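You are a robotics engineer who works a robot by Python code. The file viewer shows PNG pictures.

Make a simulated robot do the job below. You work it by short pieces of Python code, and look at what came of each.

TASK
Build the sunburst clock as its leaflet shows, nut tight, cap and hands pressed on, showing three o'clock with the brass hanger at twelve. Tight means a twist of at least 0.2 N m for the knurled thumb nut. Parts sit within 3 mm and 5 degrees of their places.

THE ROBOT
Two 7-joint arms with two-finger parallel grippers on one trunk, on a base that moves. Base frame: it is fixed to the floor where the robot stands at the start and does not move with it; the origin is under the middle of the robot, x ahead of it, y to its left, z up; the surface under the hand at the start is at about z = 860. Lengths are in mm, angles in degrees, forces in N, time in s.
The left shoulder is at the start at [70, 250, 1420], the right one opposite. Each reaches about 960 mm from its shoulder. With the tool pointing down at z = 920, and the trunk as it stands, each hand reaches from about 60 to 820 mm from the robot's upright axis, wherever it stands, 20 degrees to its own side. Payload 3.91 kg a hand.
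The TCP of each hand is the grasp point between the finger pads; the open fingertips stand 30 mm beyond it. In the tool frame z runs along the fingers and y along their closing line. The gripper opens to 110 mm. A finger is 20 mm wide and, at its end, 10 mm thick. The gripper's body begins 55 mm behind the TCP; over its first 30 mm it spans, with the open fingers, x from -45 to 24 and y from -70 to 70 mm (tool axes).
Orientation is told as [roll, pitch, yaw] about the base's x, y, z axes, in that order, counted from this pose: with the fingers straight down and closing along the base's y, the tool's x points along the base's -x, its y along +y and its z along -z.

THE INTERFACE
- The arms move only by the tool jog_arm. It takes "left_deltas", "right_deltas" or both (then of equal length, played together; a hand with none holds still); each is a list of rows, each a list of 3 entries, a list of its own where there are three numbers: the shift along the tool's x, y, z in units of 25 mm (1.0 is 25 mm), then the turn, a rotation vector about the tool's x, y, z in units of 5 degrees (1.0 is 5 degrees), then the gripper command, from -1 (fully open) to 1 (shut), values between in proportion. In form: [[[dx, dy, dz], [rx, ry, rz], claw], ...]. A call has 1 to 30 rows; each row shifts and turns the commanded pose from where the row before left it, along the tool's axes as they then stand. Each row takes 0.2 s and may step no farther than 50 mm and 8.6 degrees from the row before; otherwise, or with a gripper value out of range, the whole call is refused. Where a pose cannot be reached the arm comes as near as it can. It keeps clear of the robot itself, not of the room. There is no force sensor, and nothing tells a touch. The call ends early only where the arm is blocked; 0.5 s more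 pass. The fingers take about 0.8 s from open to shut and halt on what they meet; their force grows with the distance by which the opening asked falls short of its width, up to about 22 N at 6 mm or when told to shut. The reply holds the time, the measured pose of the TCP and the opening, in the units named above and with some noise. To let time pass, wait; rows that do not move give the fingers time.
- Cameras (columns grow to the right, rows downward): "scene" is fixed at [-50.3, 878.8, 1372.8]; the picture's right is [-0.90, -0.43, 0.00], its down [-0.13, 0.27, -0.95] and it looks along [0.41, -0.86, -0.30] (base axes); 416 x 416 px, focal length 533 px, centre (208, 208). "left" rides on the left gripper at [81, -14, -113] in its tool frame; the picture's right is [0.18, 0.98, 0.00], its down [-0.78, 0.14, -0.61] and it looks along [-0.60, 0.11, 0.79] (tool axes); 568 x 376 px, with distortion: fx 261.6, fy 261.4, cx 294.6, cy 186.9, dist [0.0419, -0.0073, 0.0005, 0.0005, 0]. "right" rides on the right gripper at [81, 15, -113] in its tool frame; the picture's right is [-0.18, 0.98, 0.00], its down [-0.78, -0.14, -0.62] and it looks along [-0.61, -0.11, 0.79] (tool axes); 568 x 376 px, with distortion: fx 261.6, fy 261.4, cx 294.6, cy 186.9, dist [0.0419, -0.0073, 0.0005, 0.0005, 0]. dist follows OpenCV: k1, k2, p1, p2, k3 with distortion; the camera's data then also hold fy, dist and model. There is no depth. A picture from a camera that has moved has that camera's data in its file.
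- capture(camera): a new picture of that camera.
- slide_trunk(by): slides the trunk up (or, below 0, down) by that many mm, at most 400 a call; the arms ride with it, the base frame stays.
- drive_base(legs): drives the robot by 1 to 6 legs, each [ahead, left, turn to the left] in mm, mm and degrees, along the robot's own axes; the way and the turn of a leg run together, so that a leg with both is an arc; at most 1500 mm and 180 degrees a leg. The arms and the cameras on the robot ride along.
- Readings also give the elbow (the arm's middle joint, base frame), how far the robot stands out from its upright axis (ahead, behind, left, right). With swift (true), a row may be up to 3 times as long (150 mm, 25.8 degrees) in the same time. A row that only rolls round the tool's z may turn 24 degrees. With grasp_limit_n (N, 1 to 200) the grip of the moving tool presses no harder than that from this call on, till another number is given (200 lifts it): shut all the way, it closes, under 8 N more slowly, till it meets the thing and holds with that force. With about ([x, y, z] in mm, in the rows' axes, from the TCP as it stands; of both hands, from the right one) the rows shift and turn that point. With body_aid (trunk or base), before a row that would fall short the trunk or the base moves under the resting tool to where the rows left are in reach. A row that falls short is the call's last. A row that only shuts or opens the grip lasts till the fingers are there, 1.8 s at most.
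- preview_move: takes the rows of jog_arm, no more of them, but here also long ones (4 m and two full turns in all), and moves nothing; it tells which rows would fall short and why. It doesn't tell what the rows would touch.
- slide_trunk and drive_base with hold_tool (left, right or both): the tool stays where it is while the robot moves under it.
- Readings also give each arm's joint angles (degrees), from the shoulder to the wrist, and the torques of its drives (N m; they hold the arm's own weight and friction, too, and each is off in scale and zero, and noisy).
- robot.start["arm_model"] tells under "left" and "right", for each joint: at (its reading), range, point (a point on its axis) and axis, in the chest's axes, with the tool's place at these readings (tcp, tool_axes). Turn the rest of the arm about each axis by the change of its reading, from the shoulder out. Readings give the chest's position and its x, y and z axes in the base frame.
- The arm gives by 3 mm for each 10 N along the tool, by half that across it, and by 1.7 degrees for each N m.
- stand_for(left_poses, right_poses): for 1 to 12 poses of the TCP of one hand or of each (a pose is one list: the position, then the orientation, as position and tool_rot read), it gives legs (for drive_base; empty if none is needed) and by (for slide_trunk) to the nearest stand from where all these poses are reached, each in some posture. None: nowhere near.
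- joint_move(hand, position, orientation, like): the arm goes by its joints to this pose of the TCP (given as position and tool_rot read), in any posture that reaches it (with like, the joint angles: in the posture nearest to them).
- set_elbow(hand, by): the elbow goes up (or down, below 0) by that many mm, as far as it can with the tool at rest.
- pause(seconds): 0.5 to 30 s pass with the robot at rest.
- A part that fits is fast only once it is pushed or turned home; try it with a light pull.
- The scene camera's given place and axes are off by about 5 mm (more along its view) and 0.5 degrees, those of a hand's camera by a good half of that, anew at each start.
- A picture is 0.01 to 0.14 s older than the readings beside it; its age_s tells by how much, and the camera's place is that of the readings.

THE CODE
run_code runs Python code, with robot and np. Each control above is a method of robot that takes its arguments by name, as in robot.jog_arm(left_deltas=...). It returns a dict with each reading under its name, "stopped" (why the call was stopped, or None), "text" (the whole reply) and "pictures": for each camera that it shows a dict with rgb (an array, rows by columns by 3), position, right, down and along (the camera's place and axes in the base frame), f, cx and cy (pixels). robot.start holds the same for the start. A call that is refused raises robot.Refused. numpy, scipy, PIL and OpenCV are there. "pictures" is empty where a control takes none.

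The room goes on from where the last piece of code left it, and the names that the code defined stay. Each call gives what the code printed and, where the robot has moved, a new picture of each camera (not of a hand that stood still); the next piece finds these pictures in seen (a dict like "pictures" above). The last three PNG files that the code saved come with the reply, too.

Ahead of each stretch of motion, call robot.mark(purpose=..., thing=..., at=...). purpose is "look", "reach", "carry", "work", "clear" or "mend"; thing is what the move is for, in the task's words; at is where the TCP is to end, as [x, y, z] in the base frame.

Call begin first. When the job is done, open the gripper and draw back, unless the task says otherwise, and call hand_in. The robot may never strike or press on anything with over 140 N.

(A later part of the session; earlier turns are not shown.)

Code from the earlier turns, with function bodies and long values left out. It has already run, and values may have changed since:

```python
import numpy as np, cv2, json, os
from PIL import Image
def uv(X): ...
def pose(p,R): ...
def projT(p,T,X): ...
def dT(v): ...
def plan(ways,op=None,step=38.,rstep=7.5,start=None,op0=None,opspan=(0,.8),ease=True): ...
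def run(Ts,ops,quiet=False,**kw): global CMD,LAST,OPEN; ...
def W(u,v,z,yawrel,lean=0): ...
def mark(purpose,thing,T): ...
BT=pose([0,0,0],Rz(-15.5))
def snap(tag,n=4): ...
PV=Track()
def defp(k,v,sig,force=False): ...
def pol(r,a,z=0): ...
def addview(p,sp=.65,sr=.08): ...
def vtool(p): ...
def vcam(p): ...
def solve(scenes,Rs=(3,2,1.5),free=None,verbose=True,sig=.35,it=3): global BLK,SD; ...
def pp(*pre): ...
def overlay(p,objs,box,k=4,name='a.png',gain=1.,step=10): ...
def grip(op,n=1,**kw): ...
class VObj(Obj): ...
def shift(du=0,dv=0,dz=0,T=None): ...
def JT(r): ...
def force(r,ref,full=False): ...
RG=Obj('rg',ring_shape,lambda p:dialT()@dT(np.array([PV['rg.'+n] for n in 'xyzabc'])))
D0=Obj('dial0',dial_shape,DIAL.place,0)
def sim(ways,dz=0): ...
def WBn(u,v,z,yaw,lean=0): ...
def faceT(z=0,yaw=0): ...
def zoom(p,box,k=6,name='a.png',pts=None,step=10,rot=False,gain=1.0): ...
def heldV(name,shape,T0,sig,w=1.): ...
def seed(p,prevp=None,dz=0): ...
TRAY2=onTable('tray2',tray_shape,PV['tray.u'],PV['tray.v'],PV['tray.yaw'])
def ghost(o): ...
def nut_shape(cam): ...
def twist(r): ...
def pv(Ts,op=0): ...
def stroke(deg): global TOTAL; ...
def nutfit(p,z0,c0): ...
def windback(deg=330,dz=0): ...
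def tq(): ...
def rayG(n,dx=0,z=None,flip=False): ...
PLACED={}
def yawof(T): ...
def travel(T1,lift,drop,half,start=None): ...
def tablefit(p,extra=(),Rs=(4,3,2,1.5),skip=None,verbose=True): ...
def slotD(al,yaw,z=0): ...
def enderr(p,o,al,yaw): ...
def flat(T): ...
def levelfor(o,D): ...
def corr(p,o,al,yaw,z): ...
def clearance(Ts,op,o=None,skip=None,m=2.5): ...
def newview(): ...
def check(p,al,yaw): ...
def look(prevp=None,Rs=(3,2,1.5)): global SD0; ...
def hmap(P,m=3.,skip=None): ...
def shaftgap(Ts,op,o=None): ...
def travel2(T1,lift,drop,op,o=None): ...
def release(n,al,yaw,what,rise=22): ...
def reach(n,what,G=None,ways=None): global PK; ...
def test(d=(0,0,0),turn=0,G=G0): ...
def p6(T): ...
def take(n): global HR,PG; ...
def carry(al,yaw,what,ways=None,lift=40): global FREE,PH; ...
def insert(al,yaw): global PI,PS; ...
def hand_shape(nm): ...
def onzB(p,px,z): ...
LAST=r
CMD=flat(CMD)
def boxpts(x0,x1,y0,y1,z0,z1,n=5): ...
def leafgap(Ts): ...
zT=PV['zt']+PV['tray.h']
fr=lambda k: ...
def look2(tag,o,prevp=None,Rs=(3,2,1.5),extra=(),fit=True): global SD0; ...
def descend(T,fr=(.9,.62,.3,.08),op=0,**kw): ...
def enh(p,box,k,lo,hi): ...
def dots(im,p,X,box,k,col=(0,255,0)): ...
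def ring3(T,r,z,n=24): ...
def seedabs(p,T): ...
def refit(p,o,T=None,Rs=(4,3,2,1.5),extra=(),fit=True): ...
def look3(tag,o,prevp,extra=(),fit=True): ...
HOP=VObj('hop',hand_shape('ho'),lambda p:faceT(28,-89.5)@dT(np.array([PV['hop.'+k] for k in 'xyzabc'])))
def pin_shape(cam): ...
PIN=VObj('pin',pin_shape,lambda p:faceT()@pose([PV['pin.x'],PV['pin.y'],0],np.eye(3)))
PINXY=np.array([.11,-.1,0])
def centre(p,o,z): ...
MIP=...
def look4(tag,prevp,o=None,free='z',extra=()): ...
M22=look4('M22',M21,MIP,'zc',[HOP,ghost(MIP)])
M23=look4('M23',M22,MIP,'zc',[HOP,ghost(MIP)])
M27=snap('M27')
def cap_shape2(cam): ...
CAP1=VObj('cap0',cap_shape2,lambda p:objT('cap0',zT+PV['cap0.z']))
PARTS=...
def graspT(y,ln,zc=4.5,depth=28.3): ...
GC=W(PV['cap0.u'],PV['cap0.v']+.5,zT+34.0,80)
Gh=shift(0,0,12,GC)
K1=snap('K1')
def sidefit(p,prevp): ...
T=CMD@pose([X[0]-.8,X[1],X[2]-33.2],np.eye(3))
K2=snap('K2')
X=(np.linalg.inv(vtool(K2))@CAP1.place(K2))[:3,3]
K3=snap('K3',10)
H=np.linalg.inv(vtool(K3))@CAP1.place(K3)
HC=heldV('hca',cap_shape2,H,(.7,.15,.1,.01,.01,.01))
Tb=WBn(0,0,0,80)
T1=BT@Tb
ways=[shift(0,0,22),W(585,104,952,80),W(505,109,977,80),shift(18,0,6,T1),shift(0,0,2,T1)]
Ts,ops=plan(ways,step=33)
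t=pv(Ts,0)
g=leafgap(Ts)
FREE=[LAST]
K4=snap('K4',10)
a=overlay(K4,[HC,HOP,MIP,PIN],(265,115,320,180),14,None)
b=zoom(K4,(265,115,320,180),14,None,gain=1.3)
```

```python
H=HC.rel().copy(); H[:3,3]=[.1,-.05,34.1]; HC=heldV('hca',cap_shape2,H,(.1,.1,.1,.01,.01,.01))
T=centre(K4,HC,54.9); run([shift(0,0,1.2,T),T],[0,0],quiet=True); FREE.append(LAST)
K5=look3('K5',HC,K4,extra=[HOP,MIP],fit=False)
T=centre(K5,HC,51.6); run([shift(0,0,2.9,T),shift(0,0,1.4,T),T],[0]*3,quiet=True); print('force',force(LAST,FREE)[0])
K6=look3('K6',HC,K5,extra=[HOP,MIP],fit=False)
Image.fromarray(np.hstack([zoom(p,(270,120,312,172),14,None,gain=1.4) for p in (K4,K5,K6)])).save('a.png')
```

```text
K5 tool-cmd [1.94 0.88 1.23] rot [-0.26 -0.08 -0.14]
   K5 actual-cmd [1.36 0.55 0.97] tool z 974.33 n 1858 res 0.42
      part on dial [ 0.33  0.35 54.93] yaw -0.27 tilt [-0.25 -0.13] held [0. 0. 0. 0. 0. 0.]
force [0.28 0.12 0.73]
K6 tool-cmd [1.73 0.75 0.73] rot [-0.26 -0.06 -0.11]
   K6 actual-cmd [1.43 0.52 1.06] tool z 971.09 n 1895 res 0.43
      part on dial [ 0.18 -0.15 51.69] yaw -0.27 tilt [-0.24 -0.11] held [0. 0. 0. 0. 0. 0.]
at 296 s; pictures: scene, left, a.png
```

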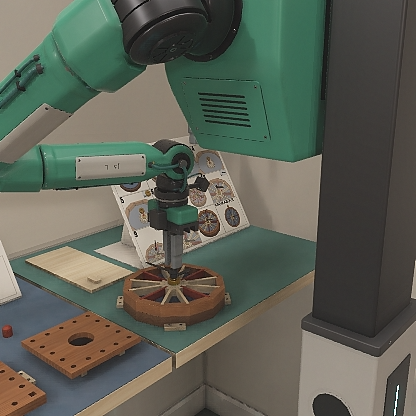

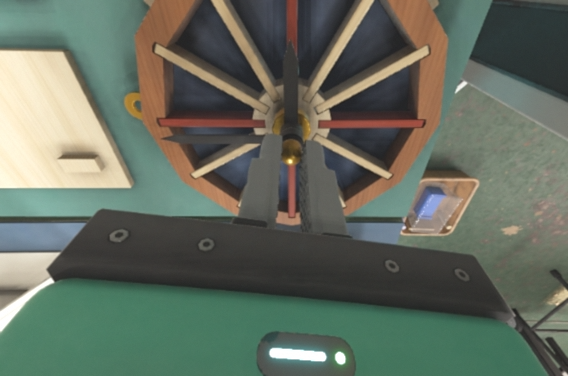

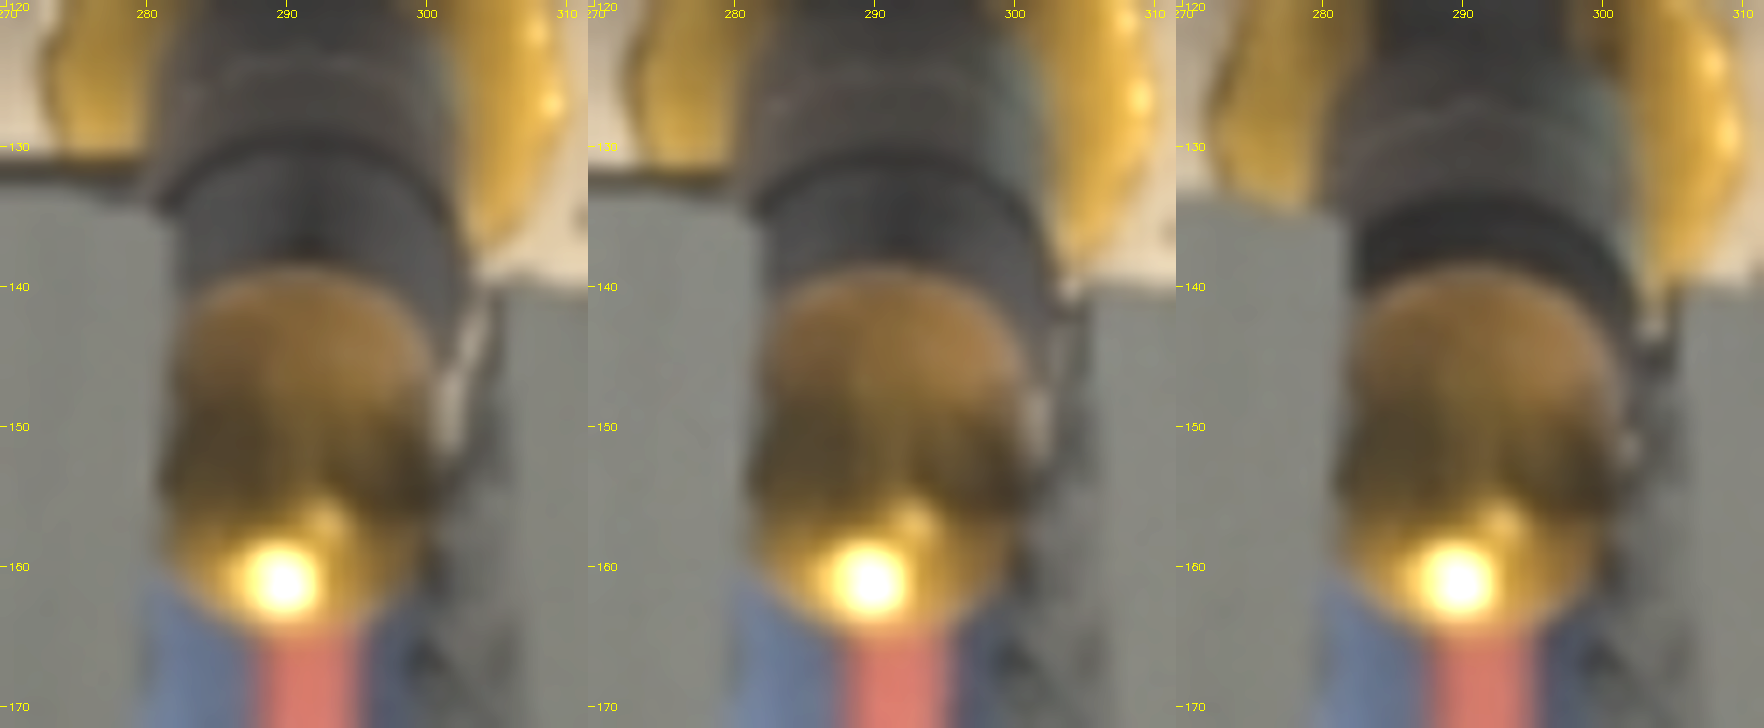

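```python
FREE=[LAST]+FREE
T=shift(0,0,-5.4); mark('work','brass cap',shift(0,0,-4.4)); run([shift(0,0,3,T),shift(0,0,1,T),T],[0]*3,quiet=True,grasp_limit_n=200); print('force',force(LAST,FREE)[0],LAST['left_opening'])
K7=look3('K7',HC,K6,extra=[HOP,MIP],fit=False); give=vtool(K7)[2,3]-CMD[2,3]-1.0; print('give',give)
T=shift(0,0,-(6.6-give)); run([shift(0,0,2.5,T),T,T],[0]*3,quiet=True); print('force',force(LAST,FREE)[0],LAST['left_opening'])
K8=look3('K8',HC,K7,extra=[HOP,MIP],fit=False)
Image.fromarray(np.hstack([zoom(p,(270,120,312,172),14,None,gain=1.4) for p in (K6,K7,K8)])).save('a.png')
```

```text
force [0.1  2.47 9.37] 12.0
K7 tool-cmd [0.96 0.86 3.85] rot [-0.17 -0.05 -0.05]
   K7 actual-cmd [0.99 0.28 3.57] tool z 968.21 n 1924 res 0.43
      part on dial [-0.19 -0.39 48.8 ] yaw -0.31 tilt [-0.36 -0.1 ] held [0. 0. 0. 0. 0. 0.]
give 2.5711171329145373
force [ 0.89  0.52 10.08] 12.1
K8 tool-cmd [1.56 0.62 4.06] rot [-0.16 -0.07 -0.15]
   K8 actual-cmd [ 1.14 -0.25  4.07] tool z 964.68 n 1916 res 0.42
      part on dial [-0.07 -0.95 45.28] yaw -0.29 tilt [-0.31 -0.06] held [0. 0. 0. 0. 0. 0.]
at 298 s; pictures: scene, left, a.png
```

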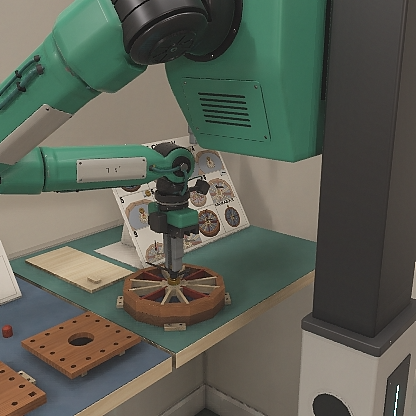

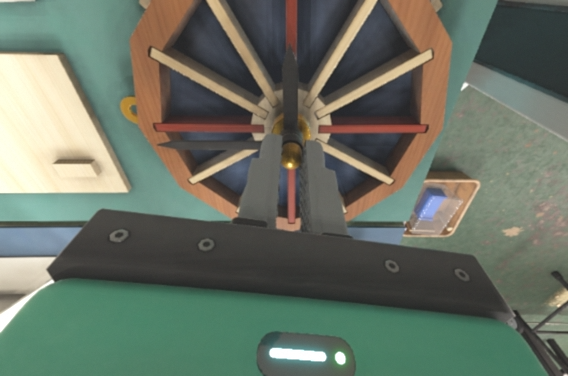

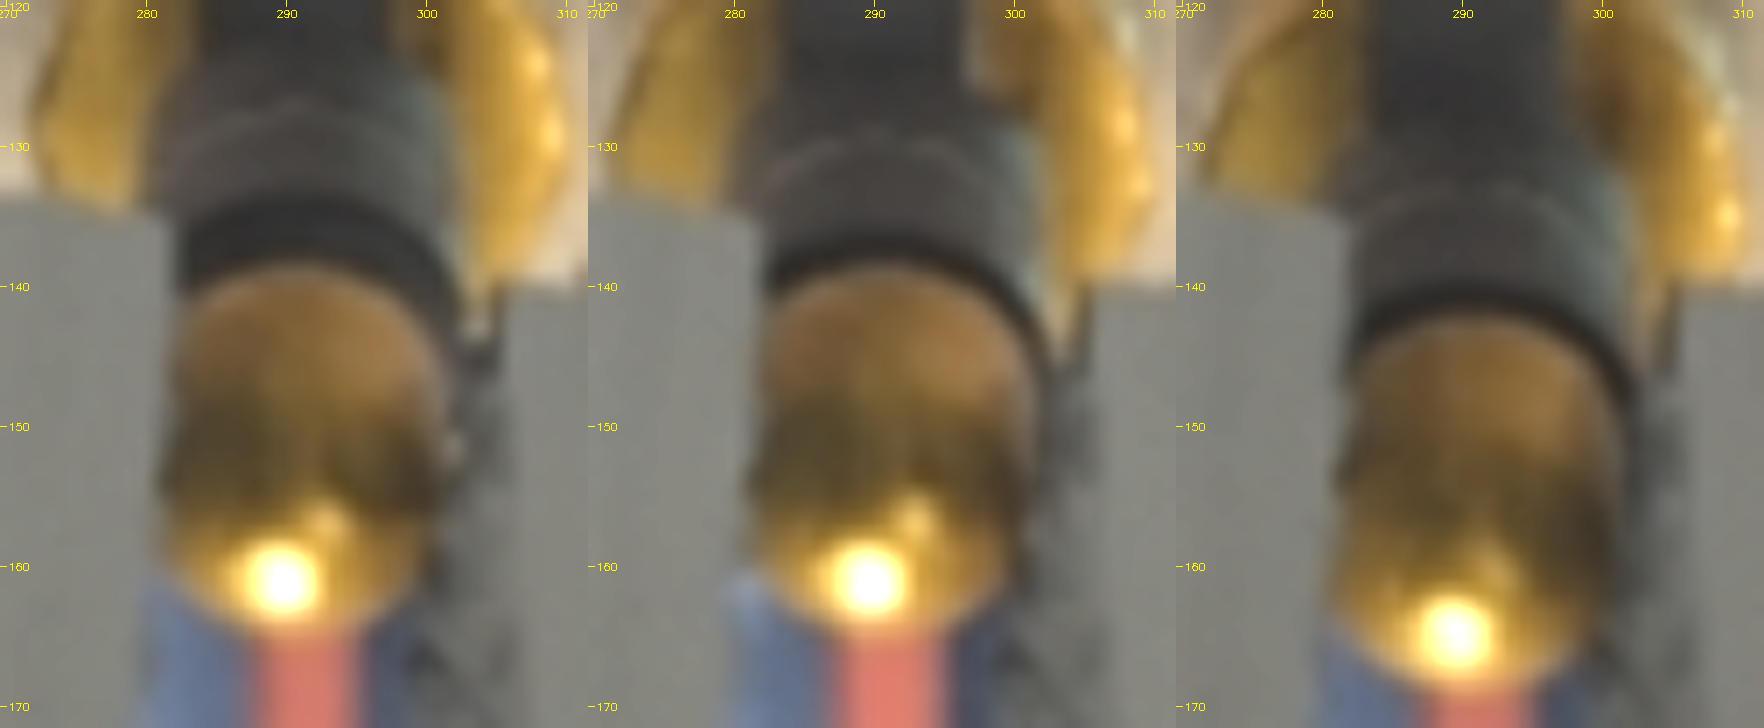

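```python
T=shift(0,.3,3.05+1.3); run([shift(0,0,-1.8,T),shift(0,0,-.6,T),T],[0]*3,quiet=True); print('force',force(LAST,FREE)[0],LAST['left_opening'])
K9=look3('K9',HC,K8,extra=[HOP,MIP],fit=False)
Image.fromarray(np.hstack([zoom(p,(270,120,312,175),14,None,gain=1.4) for p in (K7,K8,K9)])).save('a.png')
```

```text
force [ 0.56 -3.43 -2.66] 12.2
K9 tool-cmd [0.91 0.27 1.31] rot [-0.2  -0.07 -0.16]
   K9 actual-cmd [1.06 0.1  1.18] tool z 966.13 n 1921 res 0.42
      part on dial [-0.15 -0.3  46.73] yaw -0.30 tilt [-0.3  -0.05] held [0. 0. 0. 0. 0. 0.]
at 299 s; pictures: scene, a.png
```

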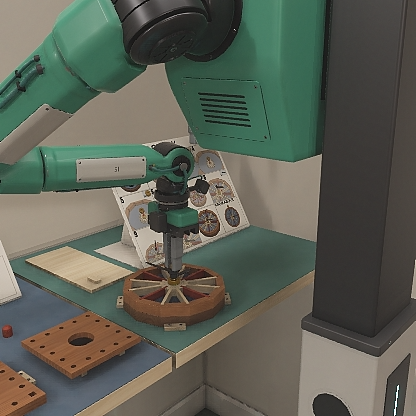

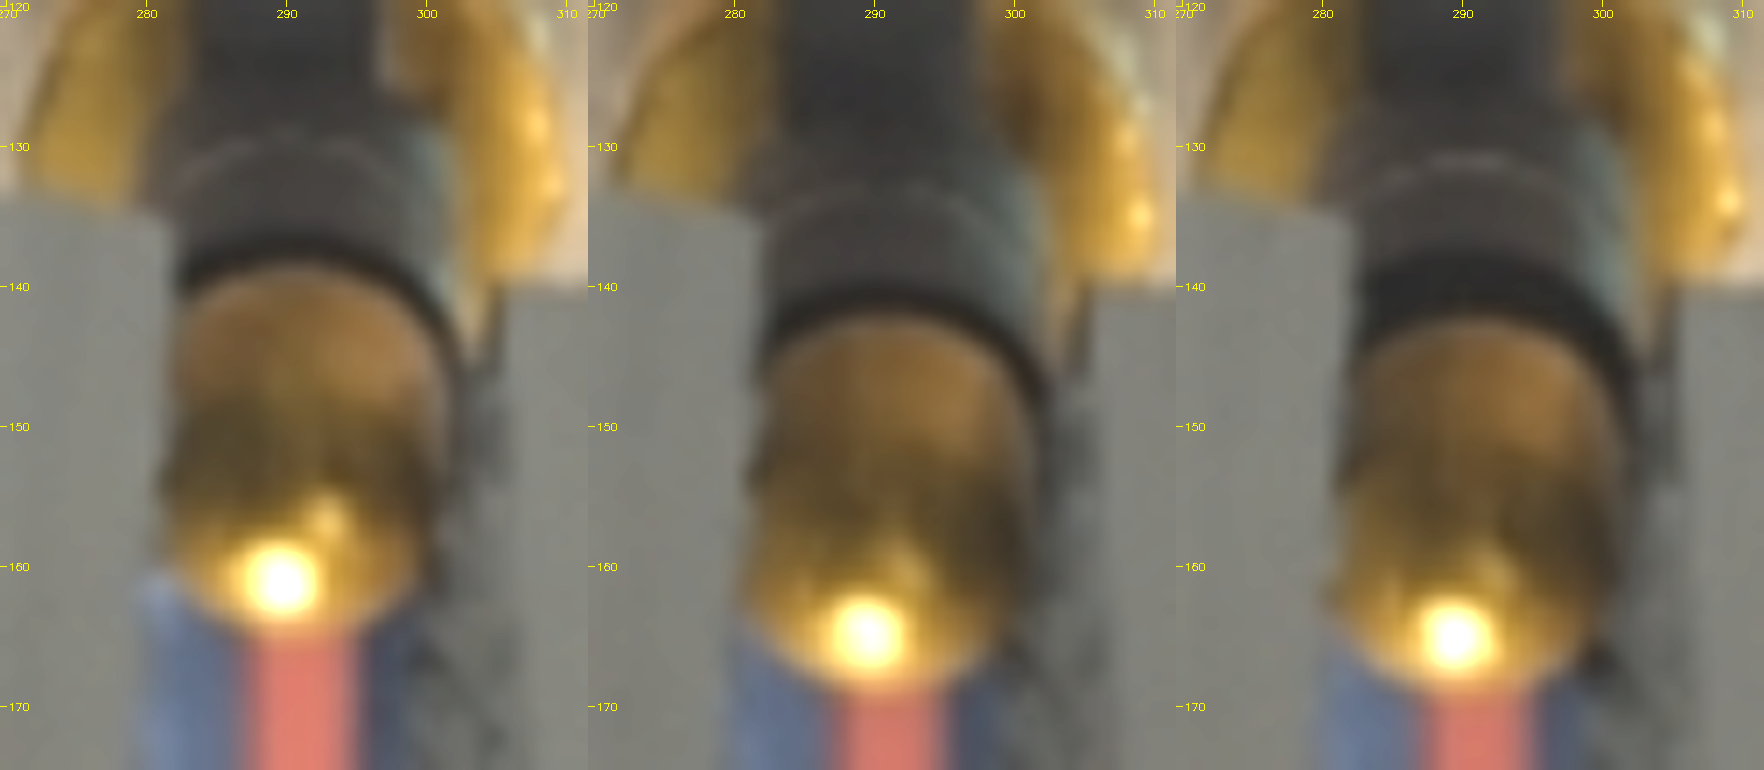

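```python
T0=shift(.2,0,-1.6); T=shift(.35,.1,15,T0); mark('work','brass cap',shift(0,0,11))
run([T0,T0,shift(.1,0,7,T0),T],[0,20,20,20],quiet=True)
for k,sg in zip('xyzabc',(.4,.4,1.5,.5,.5,.01)): defp('cpp.'+k,0,sg,True)
CPP=VObj('cpp',cap_shape2,lambda p:faceT(48.6)@pose(PINXY,np.eye(3))@dT(np.array([PV['cpp.'+k] for k in 'xyzabc'])))
K10=look4('K10',K9,CPP,'z',[HOP,MIP,ghost(CPP)])
a=overlay(K10,[CPP,HOP,MIP],(265,105,320,170),14,None); b=zoom(K10,(265,105,320,170),14,None,gain=1.3); Image.fromarray(np.hstack([a,b])).save('a.png')
```

```text
K10 tool-cmd [0.24 0.98 1.73] rot [-0.2 -0.  -0.1]
   K10 actual-cmd [0.74 0.85 1.19] tool z 979.55 n 1868 res 0.42
      fingertips on dial [-0.08  0.75 63.05]
      part [ 0.11 -0.1  48.72] yaw 0.00 n 10
at 300 s; pictures: scene, left, a.png
```

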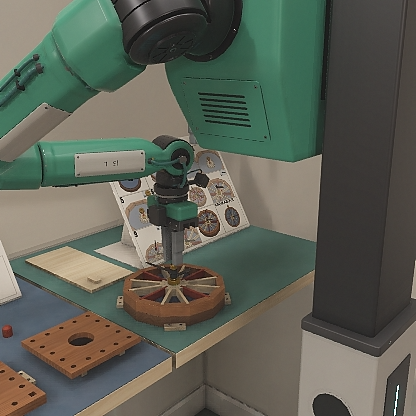

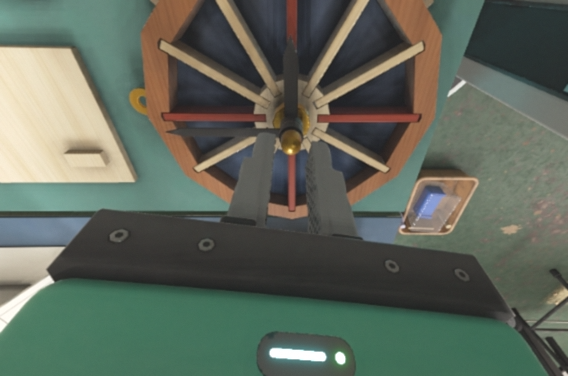

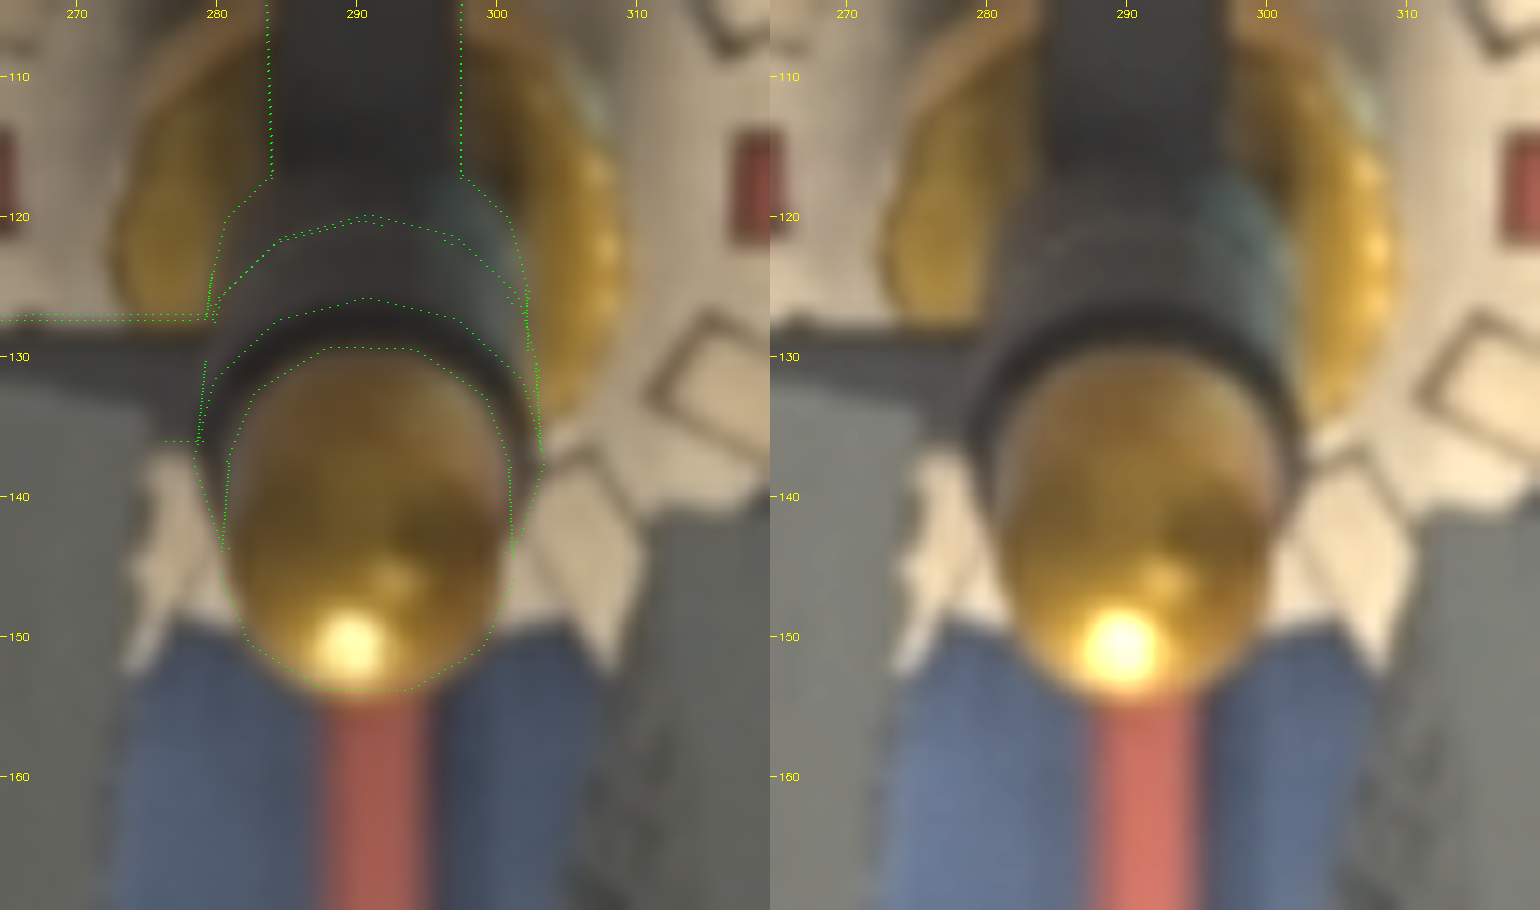

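```python
run([shift(0,-.5,0)],[0],quiet=True); FREE=[LAST]; print(LAST['left_opening']); assert LAST['left_opening']<2
T=shift(0,0,-5); run([shift(0,0,2.5,T),shift(0,0,.8,T),T],[0]*3,quiet=True); print('force',force(LAST,FREE)[0],LAST['left_opening'])
K11=look4('K11',K10,None,'',[HOP,MIP,ghost(CPP)]); give=vtool(K11)[2,3]-CMD[2,3]-1.15; print('give',give)
T=shift(0,0,-(7.5-max(give,0))); run([shift(0,0,4,T),shift(0,0,1.5,T),T],[0]*3,quiet=True); print('force',force(LAST,FREE)[0],LAST['left_opening'])
K12=look4('K12',K11,None,'',[HOP,MIP,ghost(CPP)]); give=vtool(K12)[2,3]-CMD[2,3]-1.15; print('give',give); assert LAST['left_opening']<2.5
T=shift(0,0,-(15.5-max(give,0))); run([shift(0,0,5,T),shift(0,0,2,T),T,T],[0]*4,quiet=True); print('force',force(LAST,FREE)[0],LAST['left_opening'])
K13=look4('K13',K12,None,'',[HOP,MIP,ghost(CPP)]); give=vtool(K13)[2,3]-CMD[2,3]-1.15; print('give',give)
Image.fromarray(np.hstack([zoom(p,(272,112,310,160),13,None,gain=1.4) for p in (K10,K11,K12,K13)])).save('a.png')
```

```text
0.2
force [-0.1  -0.02  6.18] 0.2
K11 tool-cmd [0.68 0.91 3.39] rot [-0.28 -0.03 -0.09]
   K11 actual-cmd [1.18 0.36 3.2 ] tool z 976.56 n 1890 res 0.43
      fingertips on dial [ 0.34 -0.26 60.06]
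give 2.054908030692195
force [ 0.3   2.62 24.32] 0.2
K12 tool-cmd [1.01 0.64 6.95] rot [-0.13  0.   -0.09]
   K12 actual-cmd [1.17 0.28 7.52] tool z 975.43 n 1893 res 0.43
      fingertips on dial [ 0.38 -0.36 58.93]
give 6.369143217373084
force [ 0.15  6.14 47.66] 0.2
K13 tool-cmd [ 1.02  0.66 15.97] rot [-0.11  0.01 -0.06]
   K13 actual-cmd [ 1.22  0.25 16.49] tool z 975.27 n 1913 res 0.41
      fingertips on dial [ 0.45 -0.39 58.77]
give 15.33862240075448
at 303 s; pictures: scene, left, a.png
```

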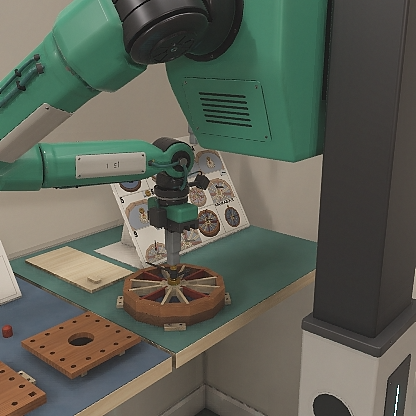

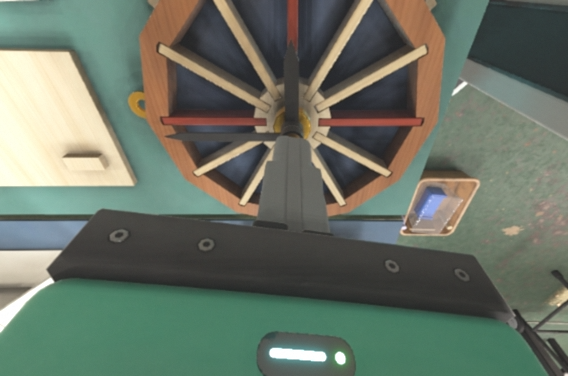

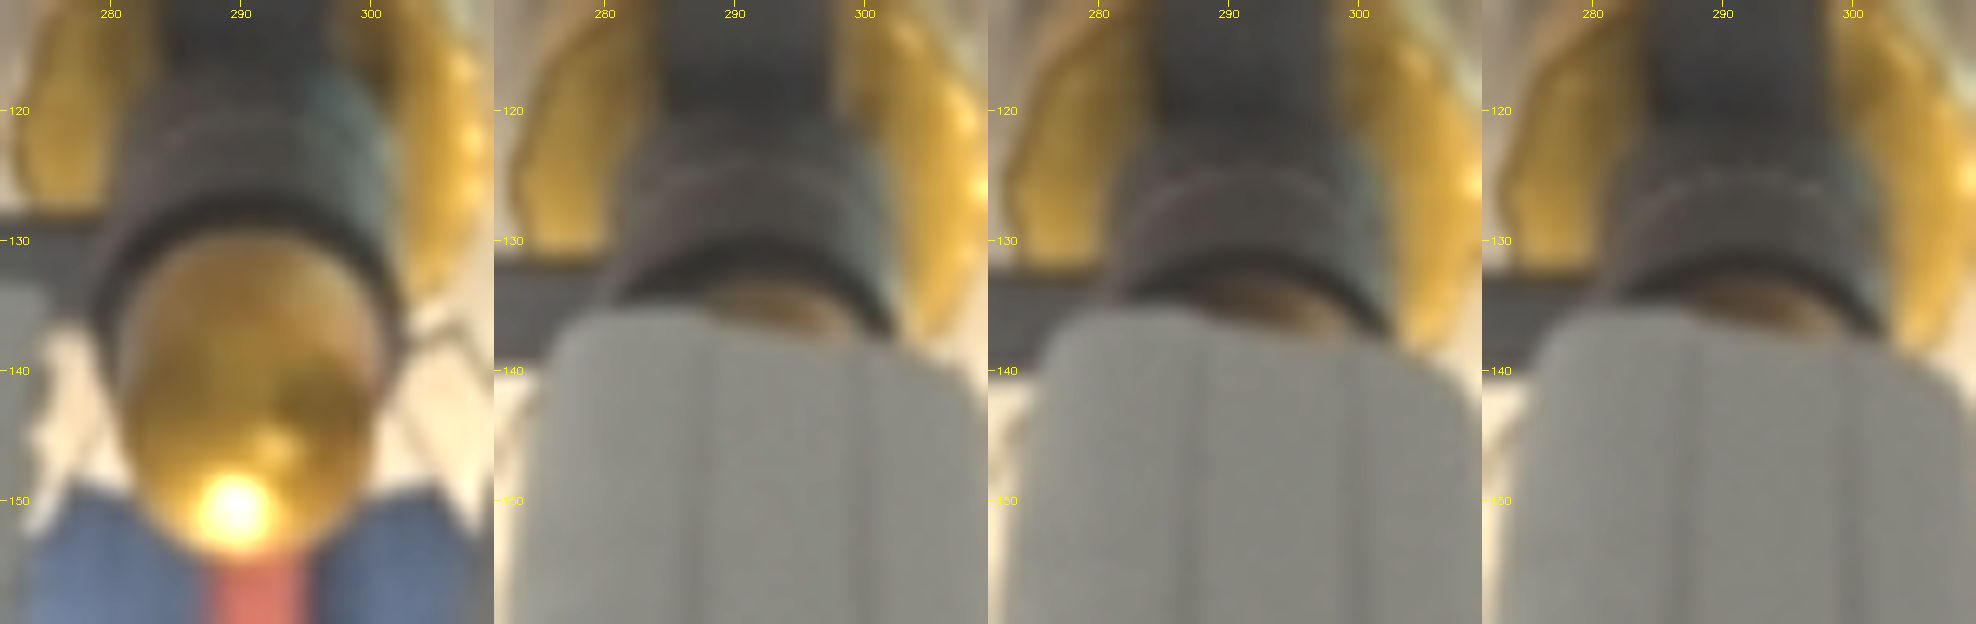

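```python
T=shift(0,0,15.35+2); run([shift(0,0,-10,T),shift(0,0,-3.5,T),T,T],[0,0,0,19],quiet=True)
K14=look4('K14',K13,CPP,'z',[HOP,MIP,ghost(CPP)])
X=np.linalg.inv(vtool(K14))@CPP.place(K14); print(X[:3,3],LAST['left_opening'])
T=CMD@pose([X[0,3],X[1,3],vtool(K14)[2,3]-966.4],np.eye(3)); run([shift(0,0,6,T),shift(0,0,1.5,T),T],[19]*3,quiet=True)
K15=look4('K15',K14,CPP,'z',[HOP,MIP,ghost(CPP)])
X=np.linalg.inv(vtool(K15))@CPP.place(K15); print(X[:3,3]); assert abs(X[1,3])<1.2
run([CMD@pose([0,X[1,3],0],np.eye(3))],[0],quiet=True,grasp_limit_n=15); FREE=[LAST]; print(LAST['left_opening'])
K16=look4('K16',K15,None,'',[HOP,MIP,ghost(CPP)])
T=shift(0,0,1.15); run([shift(0,0,.55),T],[0]*2,quiet=True); print('force',force(LAST,FREE)[0],LAST['left_opening'])
K17=look4('K17',K16,None,'',[HOP,MIP,ghost(CPP)])
Image.fromarray(np.hstack([zoom(p,(272,120,310,172),13,None,gain=1.4) for p in (K14,K15,K16,K17)])).save('a.png')
```

```text
K14 tool-cmd [0.31 0.59 1.57] rot [-0.1   0.12 -0.17]
   K14 actual-cmd [ 0.89 -0.03  1.66] tool z 977.79 n 1859 res 0.42
      fingertips on dial [ 0.13 -0.74 61.29]
      part [ 0.11 -0.1  47.7 ] yaw 0.00 n 11
[-0.69  0.27 44.78] 18.8
K15 tool-cmd [0.82 0.44 1.53] rot [-0.1   0.03 -0.19]
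   K15 actual-cmd [ 0.57 -0.02  1.05] tool z 965.79 n 1909 res 0.40
      fingertips on dial [-0.32  0.02 49.29]
      part [ 0.11 -0.1  47.59] yaw 0.00 n 11
[-0.04 -0.32 32.9 ]
11.9
K16 tool-cmd [ 0.8  -0.44  0.8 ] rot [-0.27  0.03 -0.17]
   K16 actual-cmd [0.68 0.02 0.89] tool z 965.63 n 1930 res 0.43
      fingertips on dial [ 0.02  0.06 49.13]
force [0.61 0.17 3.91] 11.9
K17 tool-cmd [1.1  0.77 1.64] rot [-0.22  0.   -0.13]
   K17 actual-cmd [0.7  0.04 1.59] tool z 967.48 n 1903 res 0.46
      fingertips on dial [ 0.04  0.07 50.97]
at 307 s; pictures: scene, left, a.png
```

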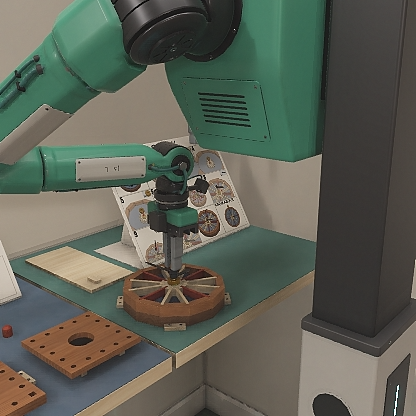

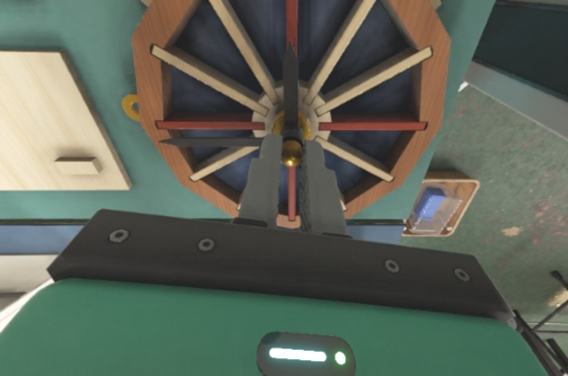

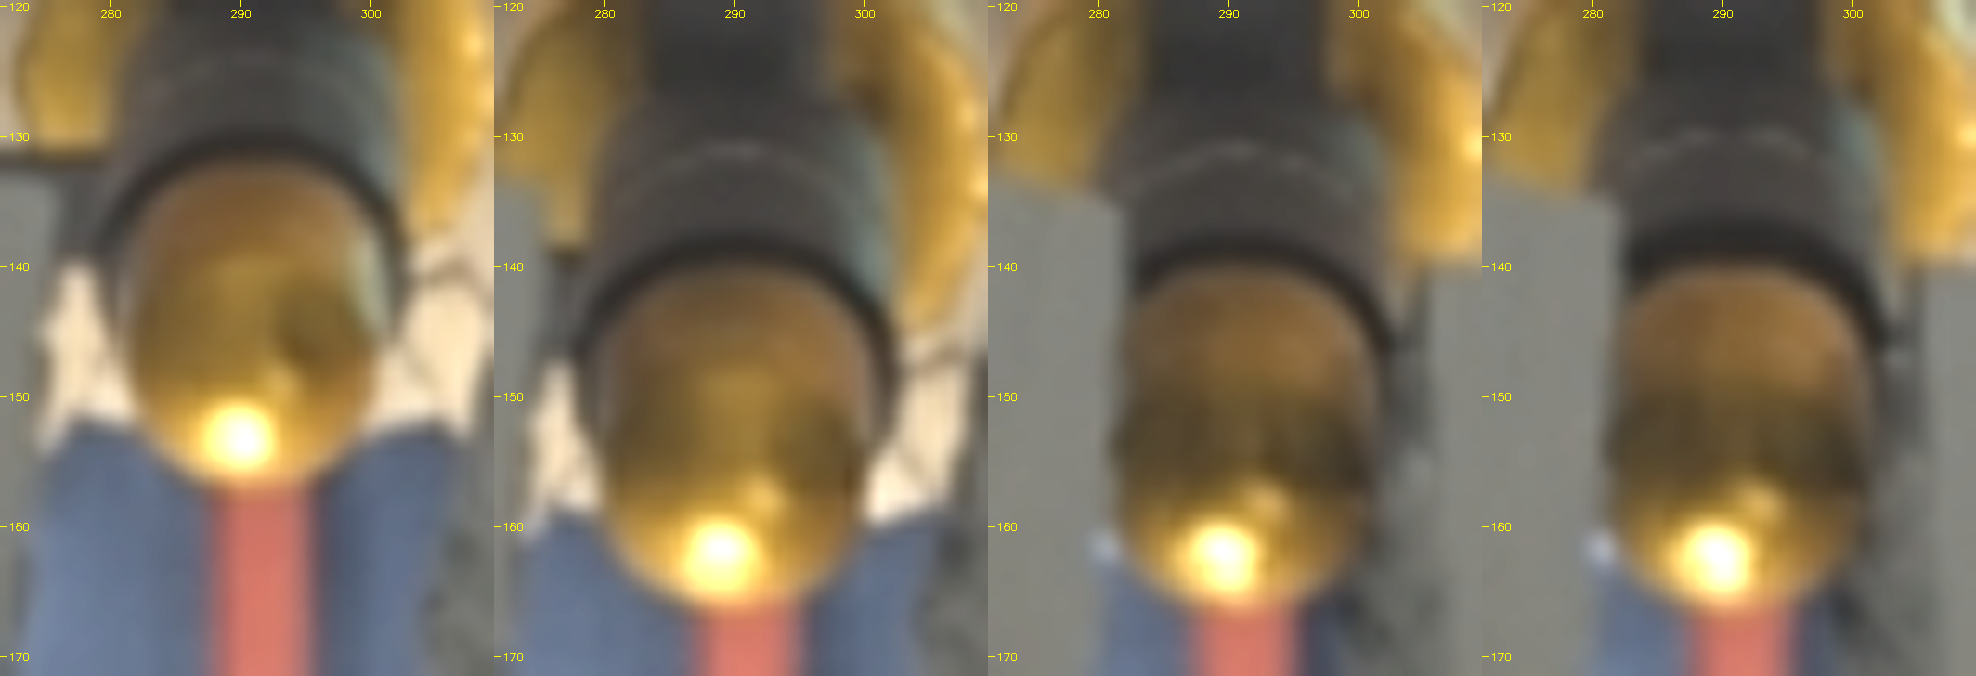

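```python
T0=shift(0,0,-1.0); T=shift(0,0,12.2,T0); mark('mend','brass cap',shift(0,0,8))
run([T0,T0,shift(0,0,6,T0),T,T],[0,19,19,19,0],quiet=True,grasp_limit_n=200); FREE=[LAST]; print(LAST['left_opening']); assert LAST['left_opening']<2
K18=look4('K18',K17,None,'',[HOP,MIP,ghost(CPP)]); X=np.linalg.inv(faceT())@vtool(K18)@[0,0,31.2,1]; d=-(X[:3]-PINXY); off=vtool(K18)[2,3]-CMD[2,3]
T=shift(d[0],d[1],975.4-vtool(K18)[2,3]-9); h=CMD[2,3]-T[2,3]; mark('work','brass cap',shift(0,0,-3))
run([shift(0,0,h-1,T),shift(0,0,h-3.5,T),shift(0,0,6,T),shift(0,0,2.5,T),T],[0]*5,quiet=True); print('force',force(LAST,FREE)[0],LAST['left_opening'])
K19=look4('K19',K18,None,'',[HOP,MIP,ghost(CPP)]); assert LAST['left_opening']<2
T=shift(0,0,-13.5); run([shift(0,0,9.5,T),shift(0,0,5.5,T),shift(0,0,2,T),T,T],[0]*5,quiet=True); print('force',force(LAST,FREE)[0],LAST['left_opening'])
K20=look4('K20',K19,None,'',[HOP,MIP,ghost(CPP)])
Image.fromarray(np.hstack([zoom(p,(272,112,310,160),13,None,gain=1.4) for p in (K13,K18,K19,K20)])).save('a.png')
```

```text
0.2
K18 tool-cmd [1.18 0.95 1.06] rot [-0.36 -0.07 -0.07]
   K18 actual-cmd [ 0.79 -0.03  1.24] tool z 978.33 n 1884 res 0.43
      fingertips on dial [ 0.06  0.05 61.83]
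force [ 0.44  5.17 34.01] 0.2
K19 tool-cmd [ 1.04  0.4  11.18] rot [-0.19  0.04 -0.15]
   K19 actual-cmd [ 1.24 -0.09 11.44] tool z 976.60 n 1885 res 0.42
      fingertips on dial [ 0.53 -0.14 60.09]
force [-0.17 11.64 78.74] 0.2
K20 tool-cmd [ 0.32  0.62 24.32] rot [-0.01  0.15  0.06]
   K20 actual-cmd [ 1.2  -0.04 24.75] tool z 976.41 n 1906 res 0.38
      fingertips on dial [ 0.55 -0.14 59.91]
at 311 s; pictures: scene, left, a.png
```

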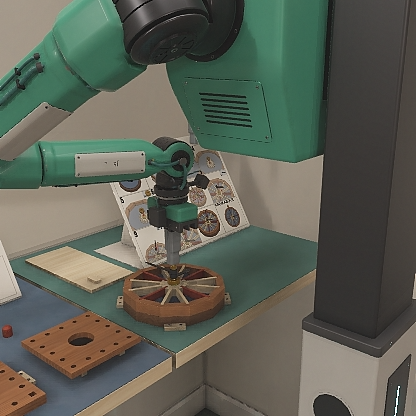

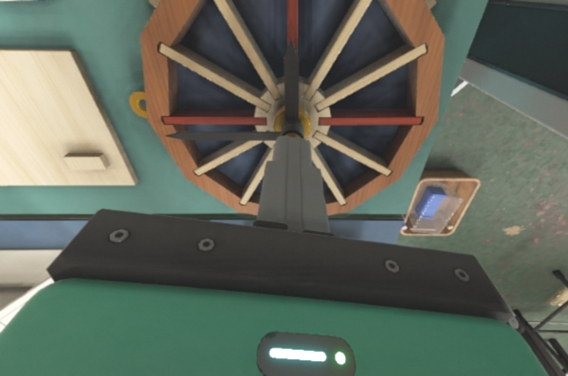

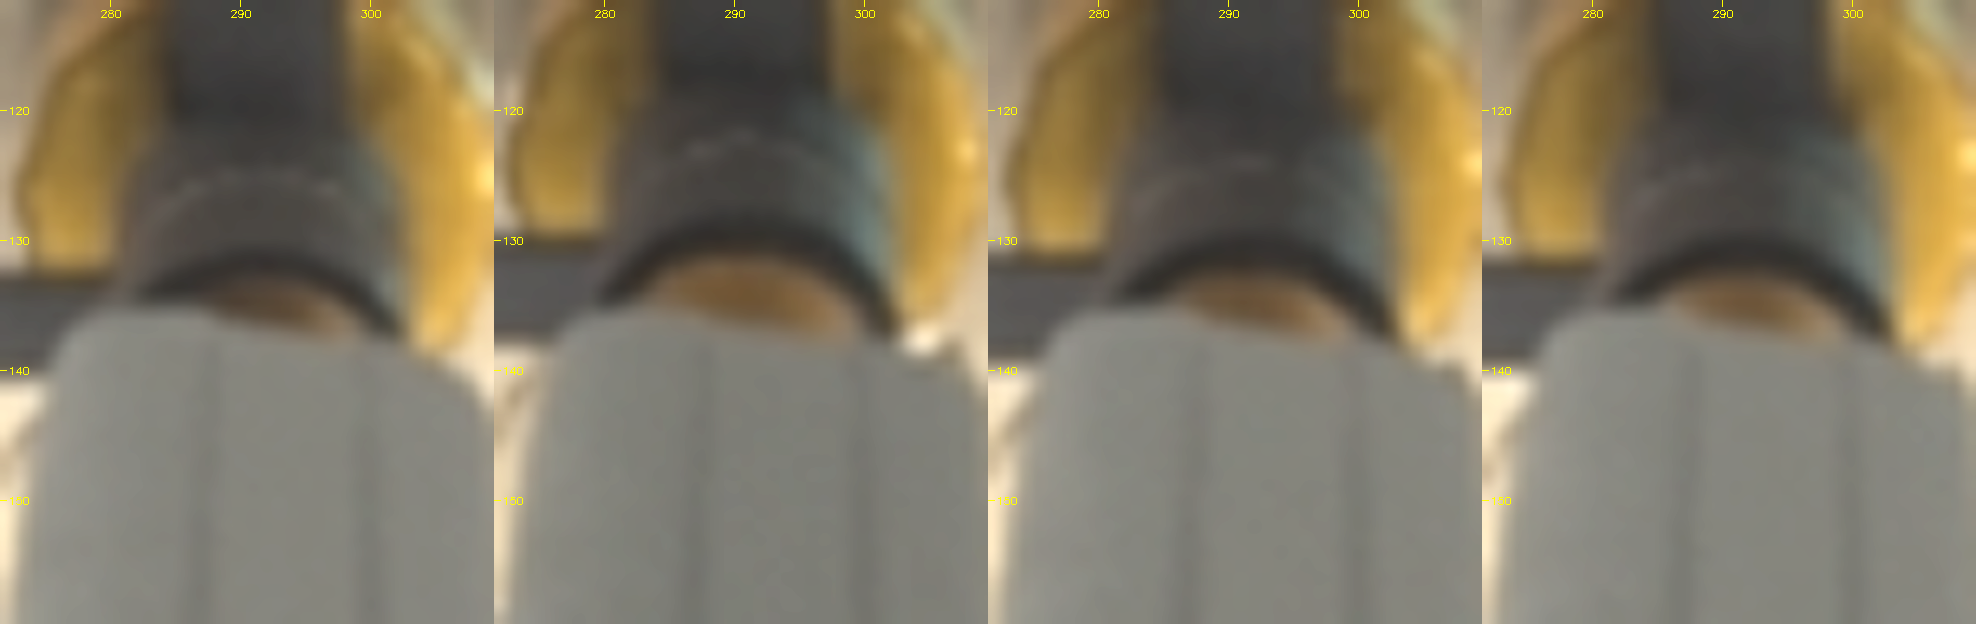

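```python
T=shift(0,0,17.5); run([shift(0,0,-10,T),shift(0,0,-3,T),T],[0]*3,quiet=True); print('force',force(LAST,FREE)[0])
K21=look4('K21',K20,None,'',[HOP,MIP,ghost(CPP)])
for k in 'xyzabc': PV['mip.'+k]=0
solve([(p,[MIP,ghost(HOP)]+([ghost(CPP)] if p in () else [])) for p in (M22,M23,M27)]+[(p,[MIP,ghost(HOP),ghost(CPP)]) for p in (K10,K14)]+[(K4,[MIP,ghost(HOP),ghost(HC)])],(2,1.5,1.2),free=lambda k:k.startswith('mip.')); pp('mip')
E=np.linalg.inv(faceT())@MIP.place(K4); print('minute',E[:3,3],np.degrees(np.arctan2(E[1,0],E[0,0])),np.degrees(E[:2,2]))
def ort(p,z,k=40,half=10,lo=10,hi=150):
    c=faceT(z)[:3,3]+PINXY; g=np.linspace(-half,half,2*half*k//2*2); Tv=vtool(p); ex,ey=Tv[:3,0].copy(),Tv[:3,1].copy(); ex[2]=ey[2]=0
    X=c+(-g[:,None,None])*ex+g[None,:,None]*ey; q=projT(p,vcam(p),X.reshape(-1,3)).reshape(len(g),len(g),2).astype(np.float32)
    im=cv2.remap(p['rgb'].astype(np.float32),q[...,0],q[...,1],cv2.INTER_CUBIC); im=np.ascontiguousarray(np.clip((im-lo)/(hi-lo)*255,0,255).astype(np.uint8)); n=len(g)
    for r_,col in((6.47,(0,255,0)),(8,(0,255,255))):
        for a in range(0,360,8): cv2.circle(im,(int(n/2+r_*k*np.cos(np.radians(a))),int(n/2+r_*k*np.sin(np.radians(a)))),1,col,-1)
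    cv2.putText(im,p['tag'],(5,20),0,.7,(255,255,0),2); return im
r1=[ort(p,47.5,19) for p in (K7,K8,K10,K11,K12)]; r2=[ort(p,47.5,19) for p in (K14,K15,K16,K17,K18)]; r3=[ort(p,47.5,19) for p in (K13,K19,K20,K21,K6)]
Image.fromarray(np.vstack([np.hstack(r) for r in(r1,r2,r3)])).save('a.png')
```

```text
force [-0.43  1.61 19.99]
K21 tool-cmd [1.3  0.81 7.17] rot [-0.44 -0.07 -0.03]
   K21 actual-cmd [ 1.46 -0.15  7.4 ] tool z 976.56 n 1890 res 0.40
      fingertips on dial [ 0.62 -0.11 60.05]
M22/mip n217 r0.59  M23/mip n230 r0.56  M27/mip n201 r0.53  K10/mip n126 r0.40  K14/mip n110 r0.34  K4/mip n113 r0.54
mip.x=0.02(0.06)  mip.y=0.24(0.06)  mip.z=-0.15(0.14)  mip.a=0.42(0.36)  mip.b=0.02(0.19)  mip.c=-0.00(0.08)
minute [ 0.13  0.14 38.05] 0.3997608113243161 [ 0.02 -0.42]
at 312 s; pictures: scene, a.png
```

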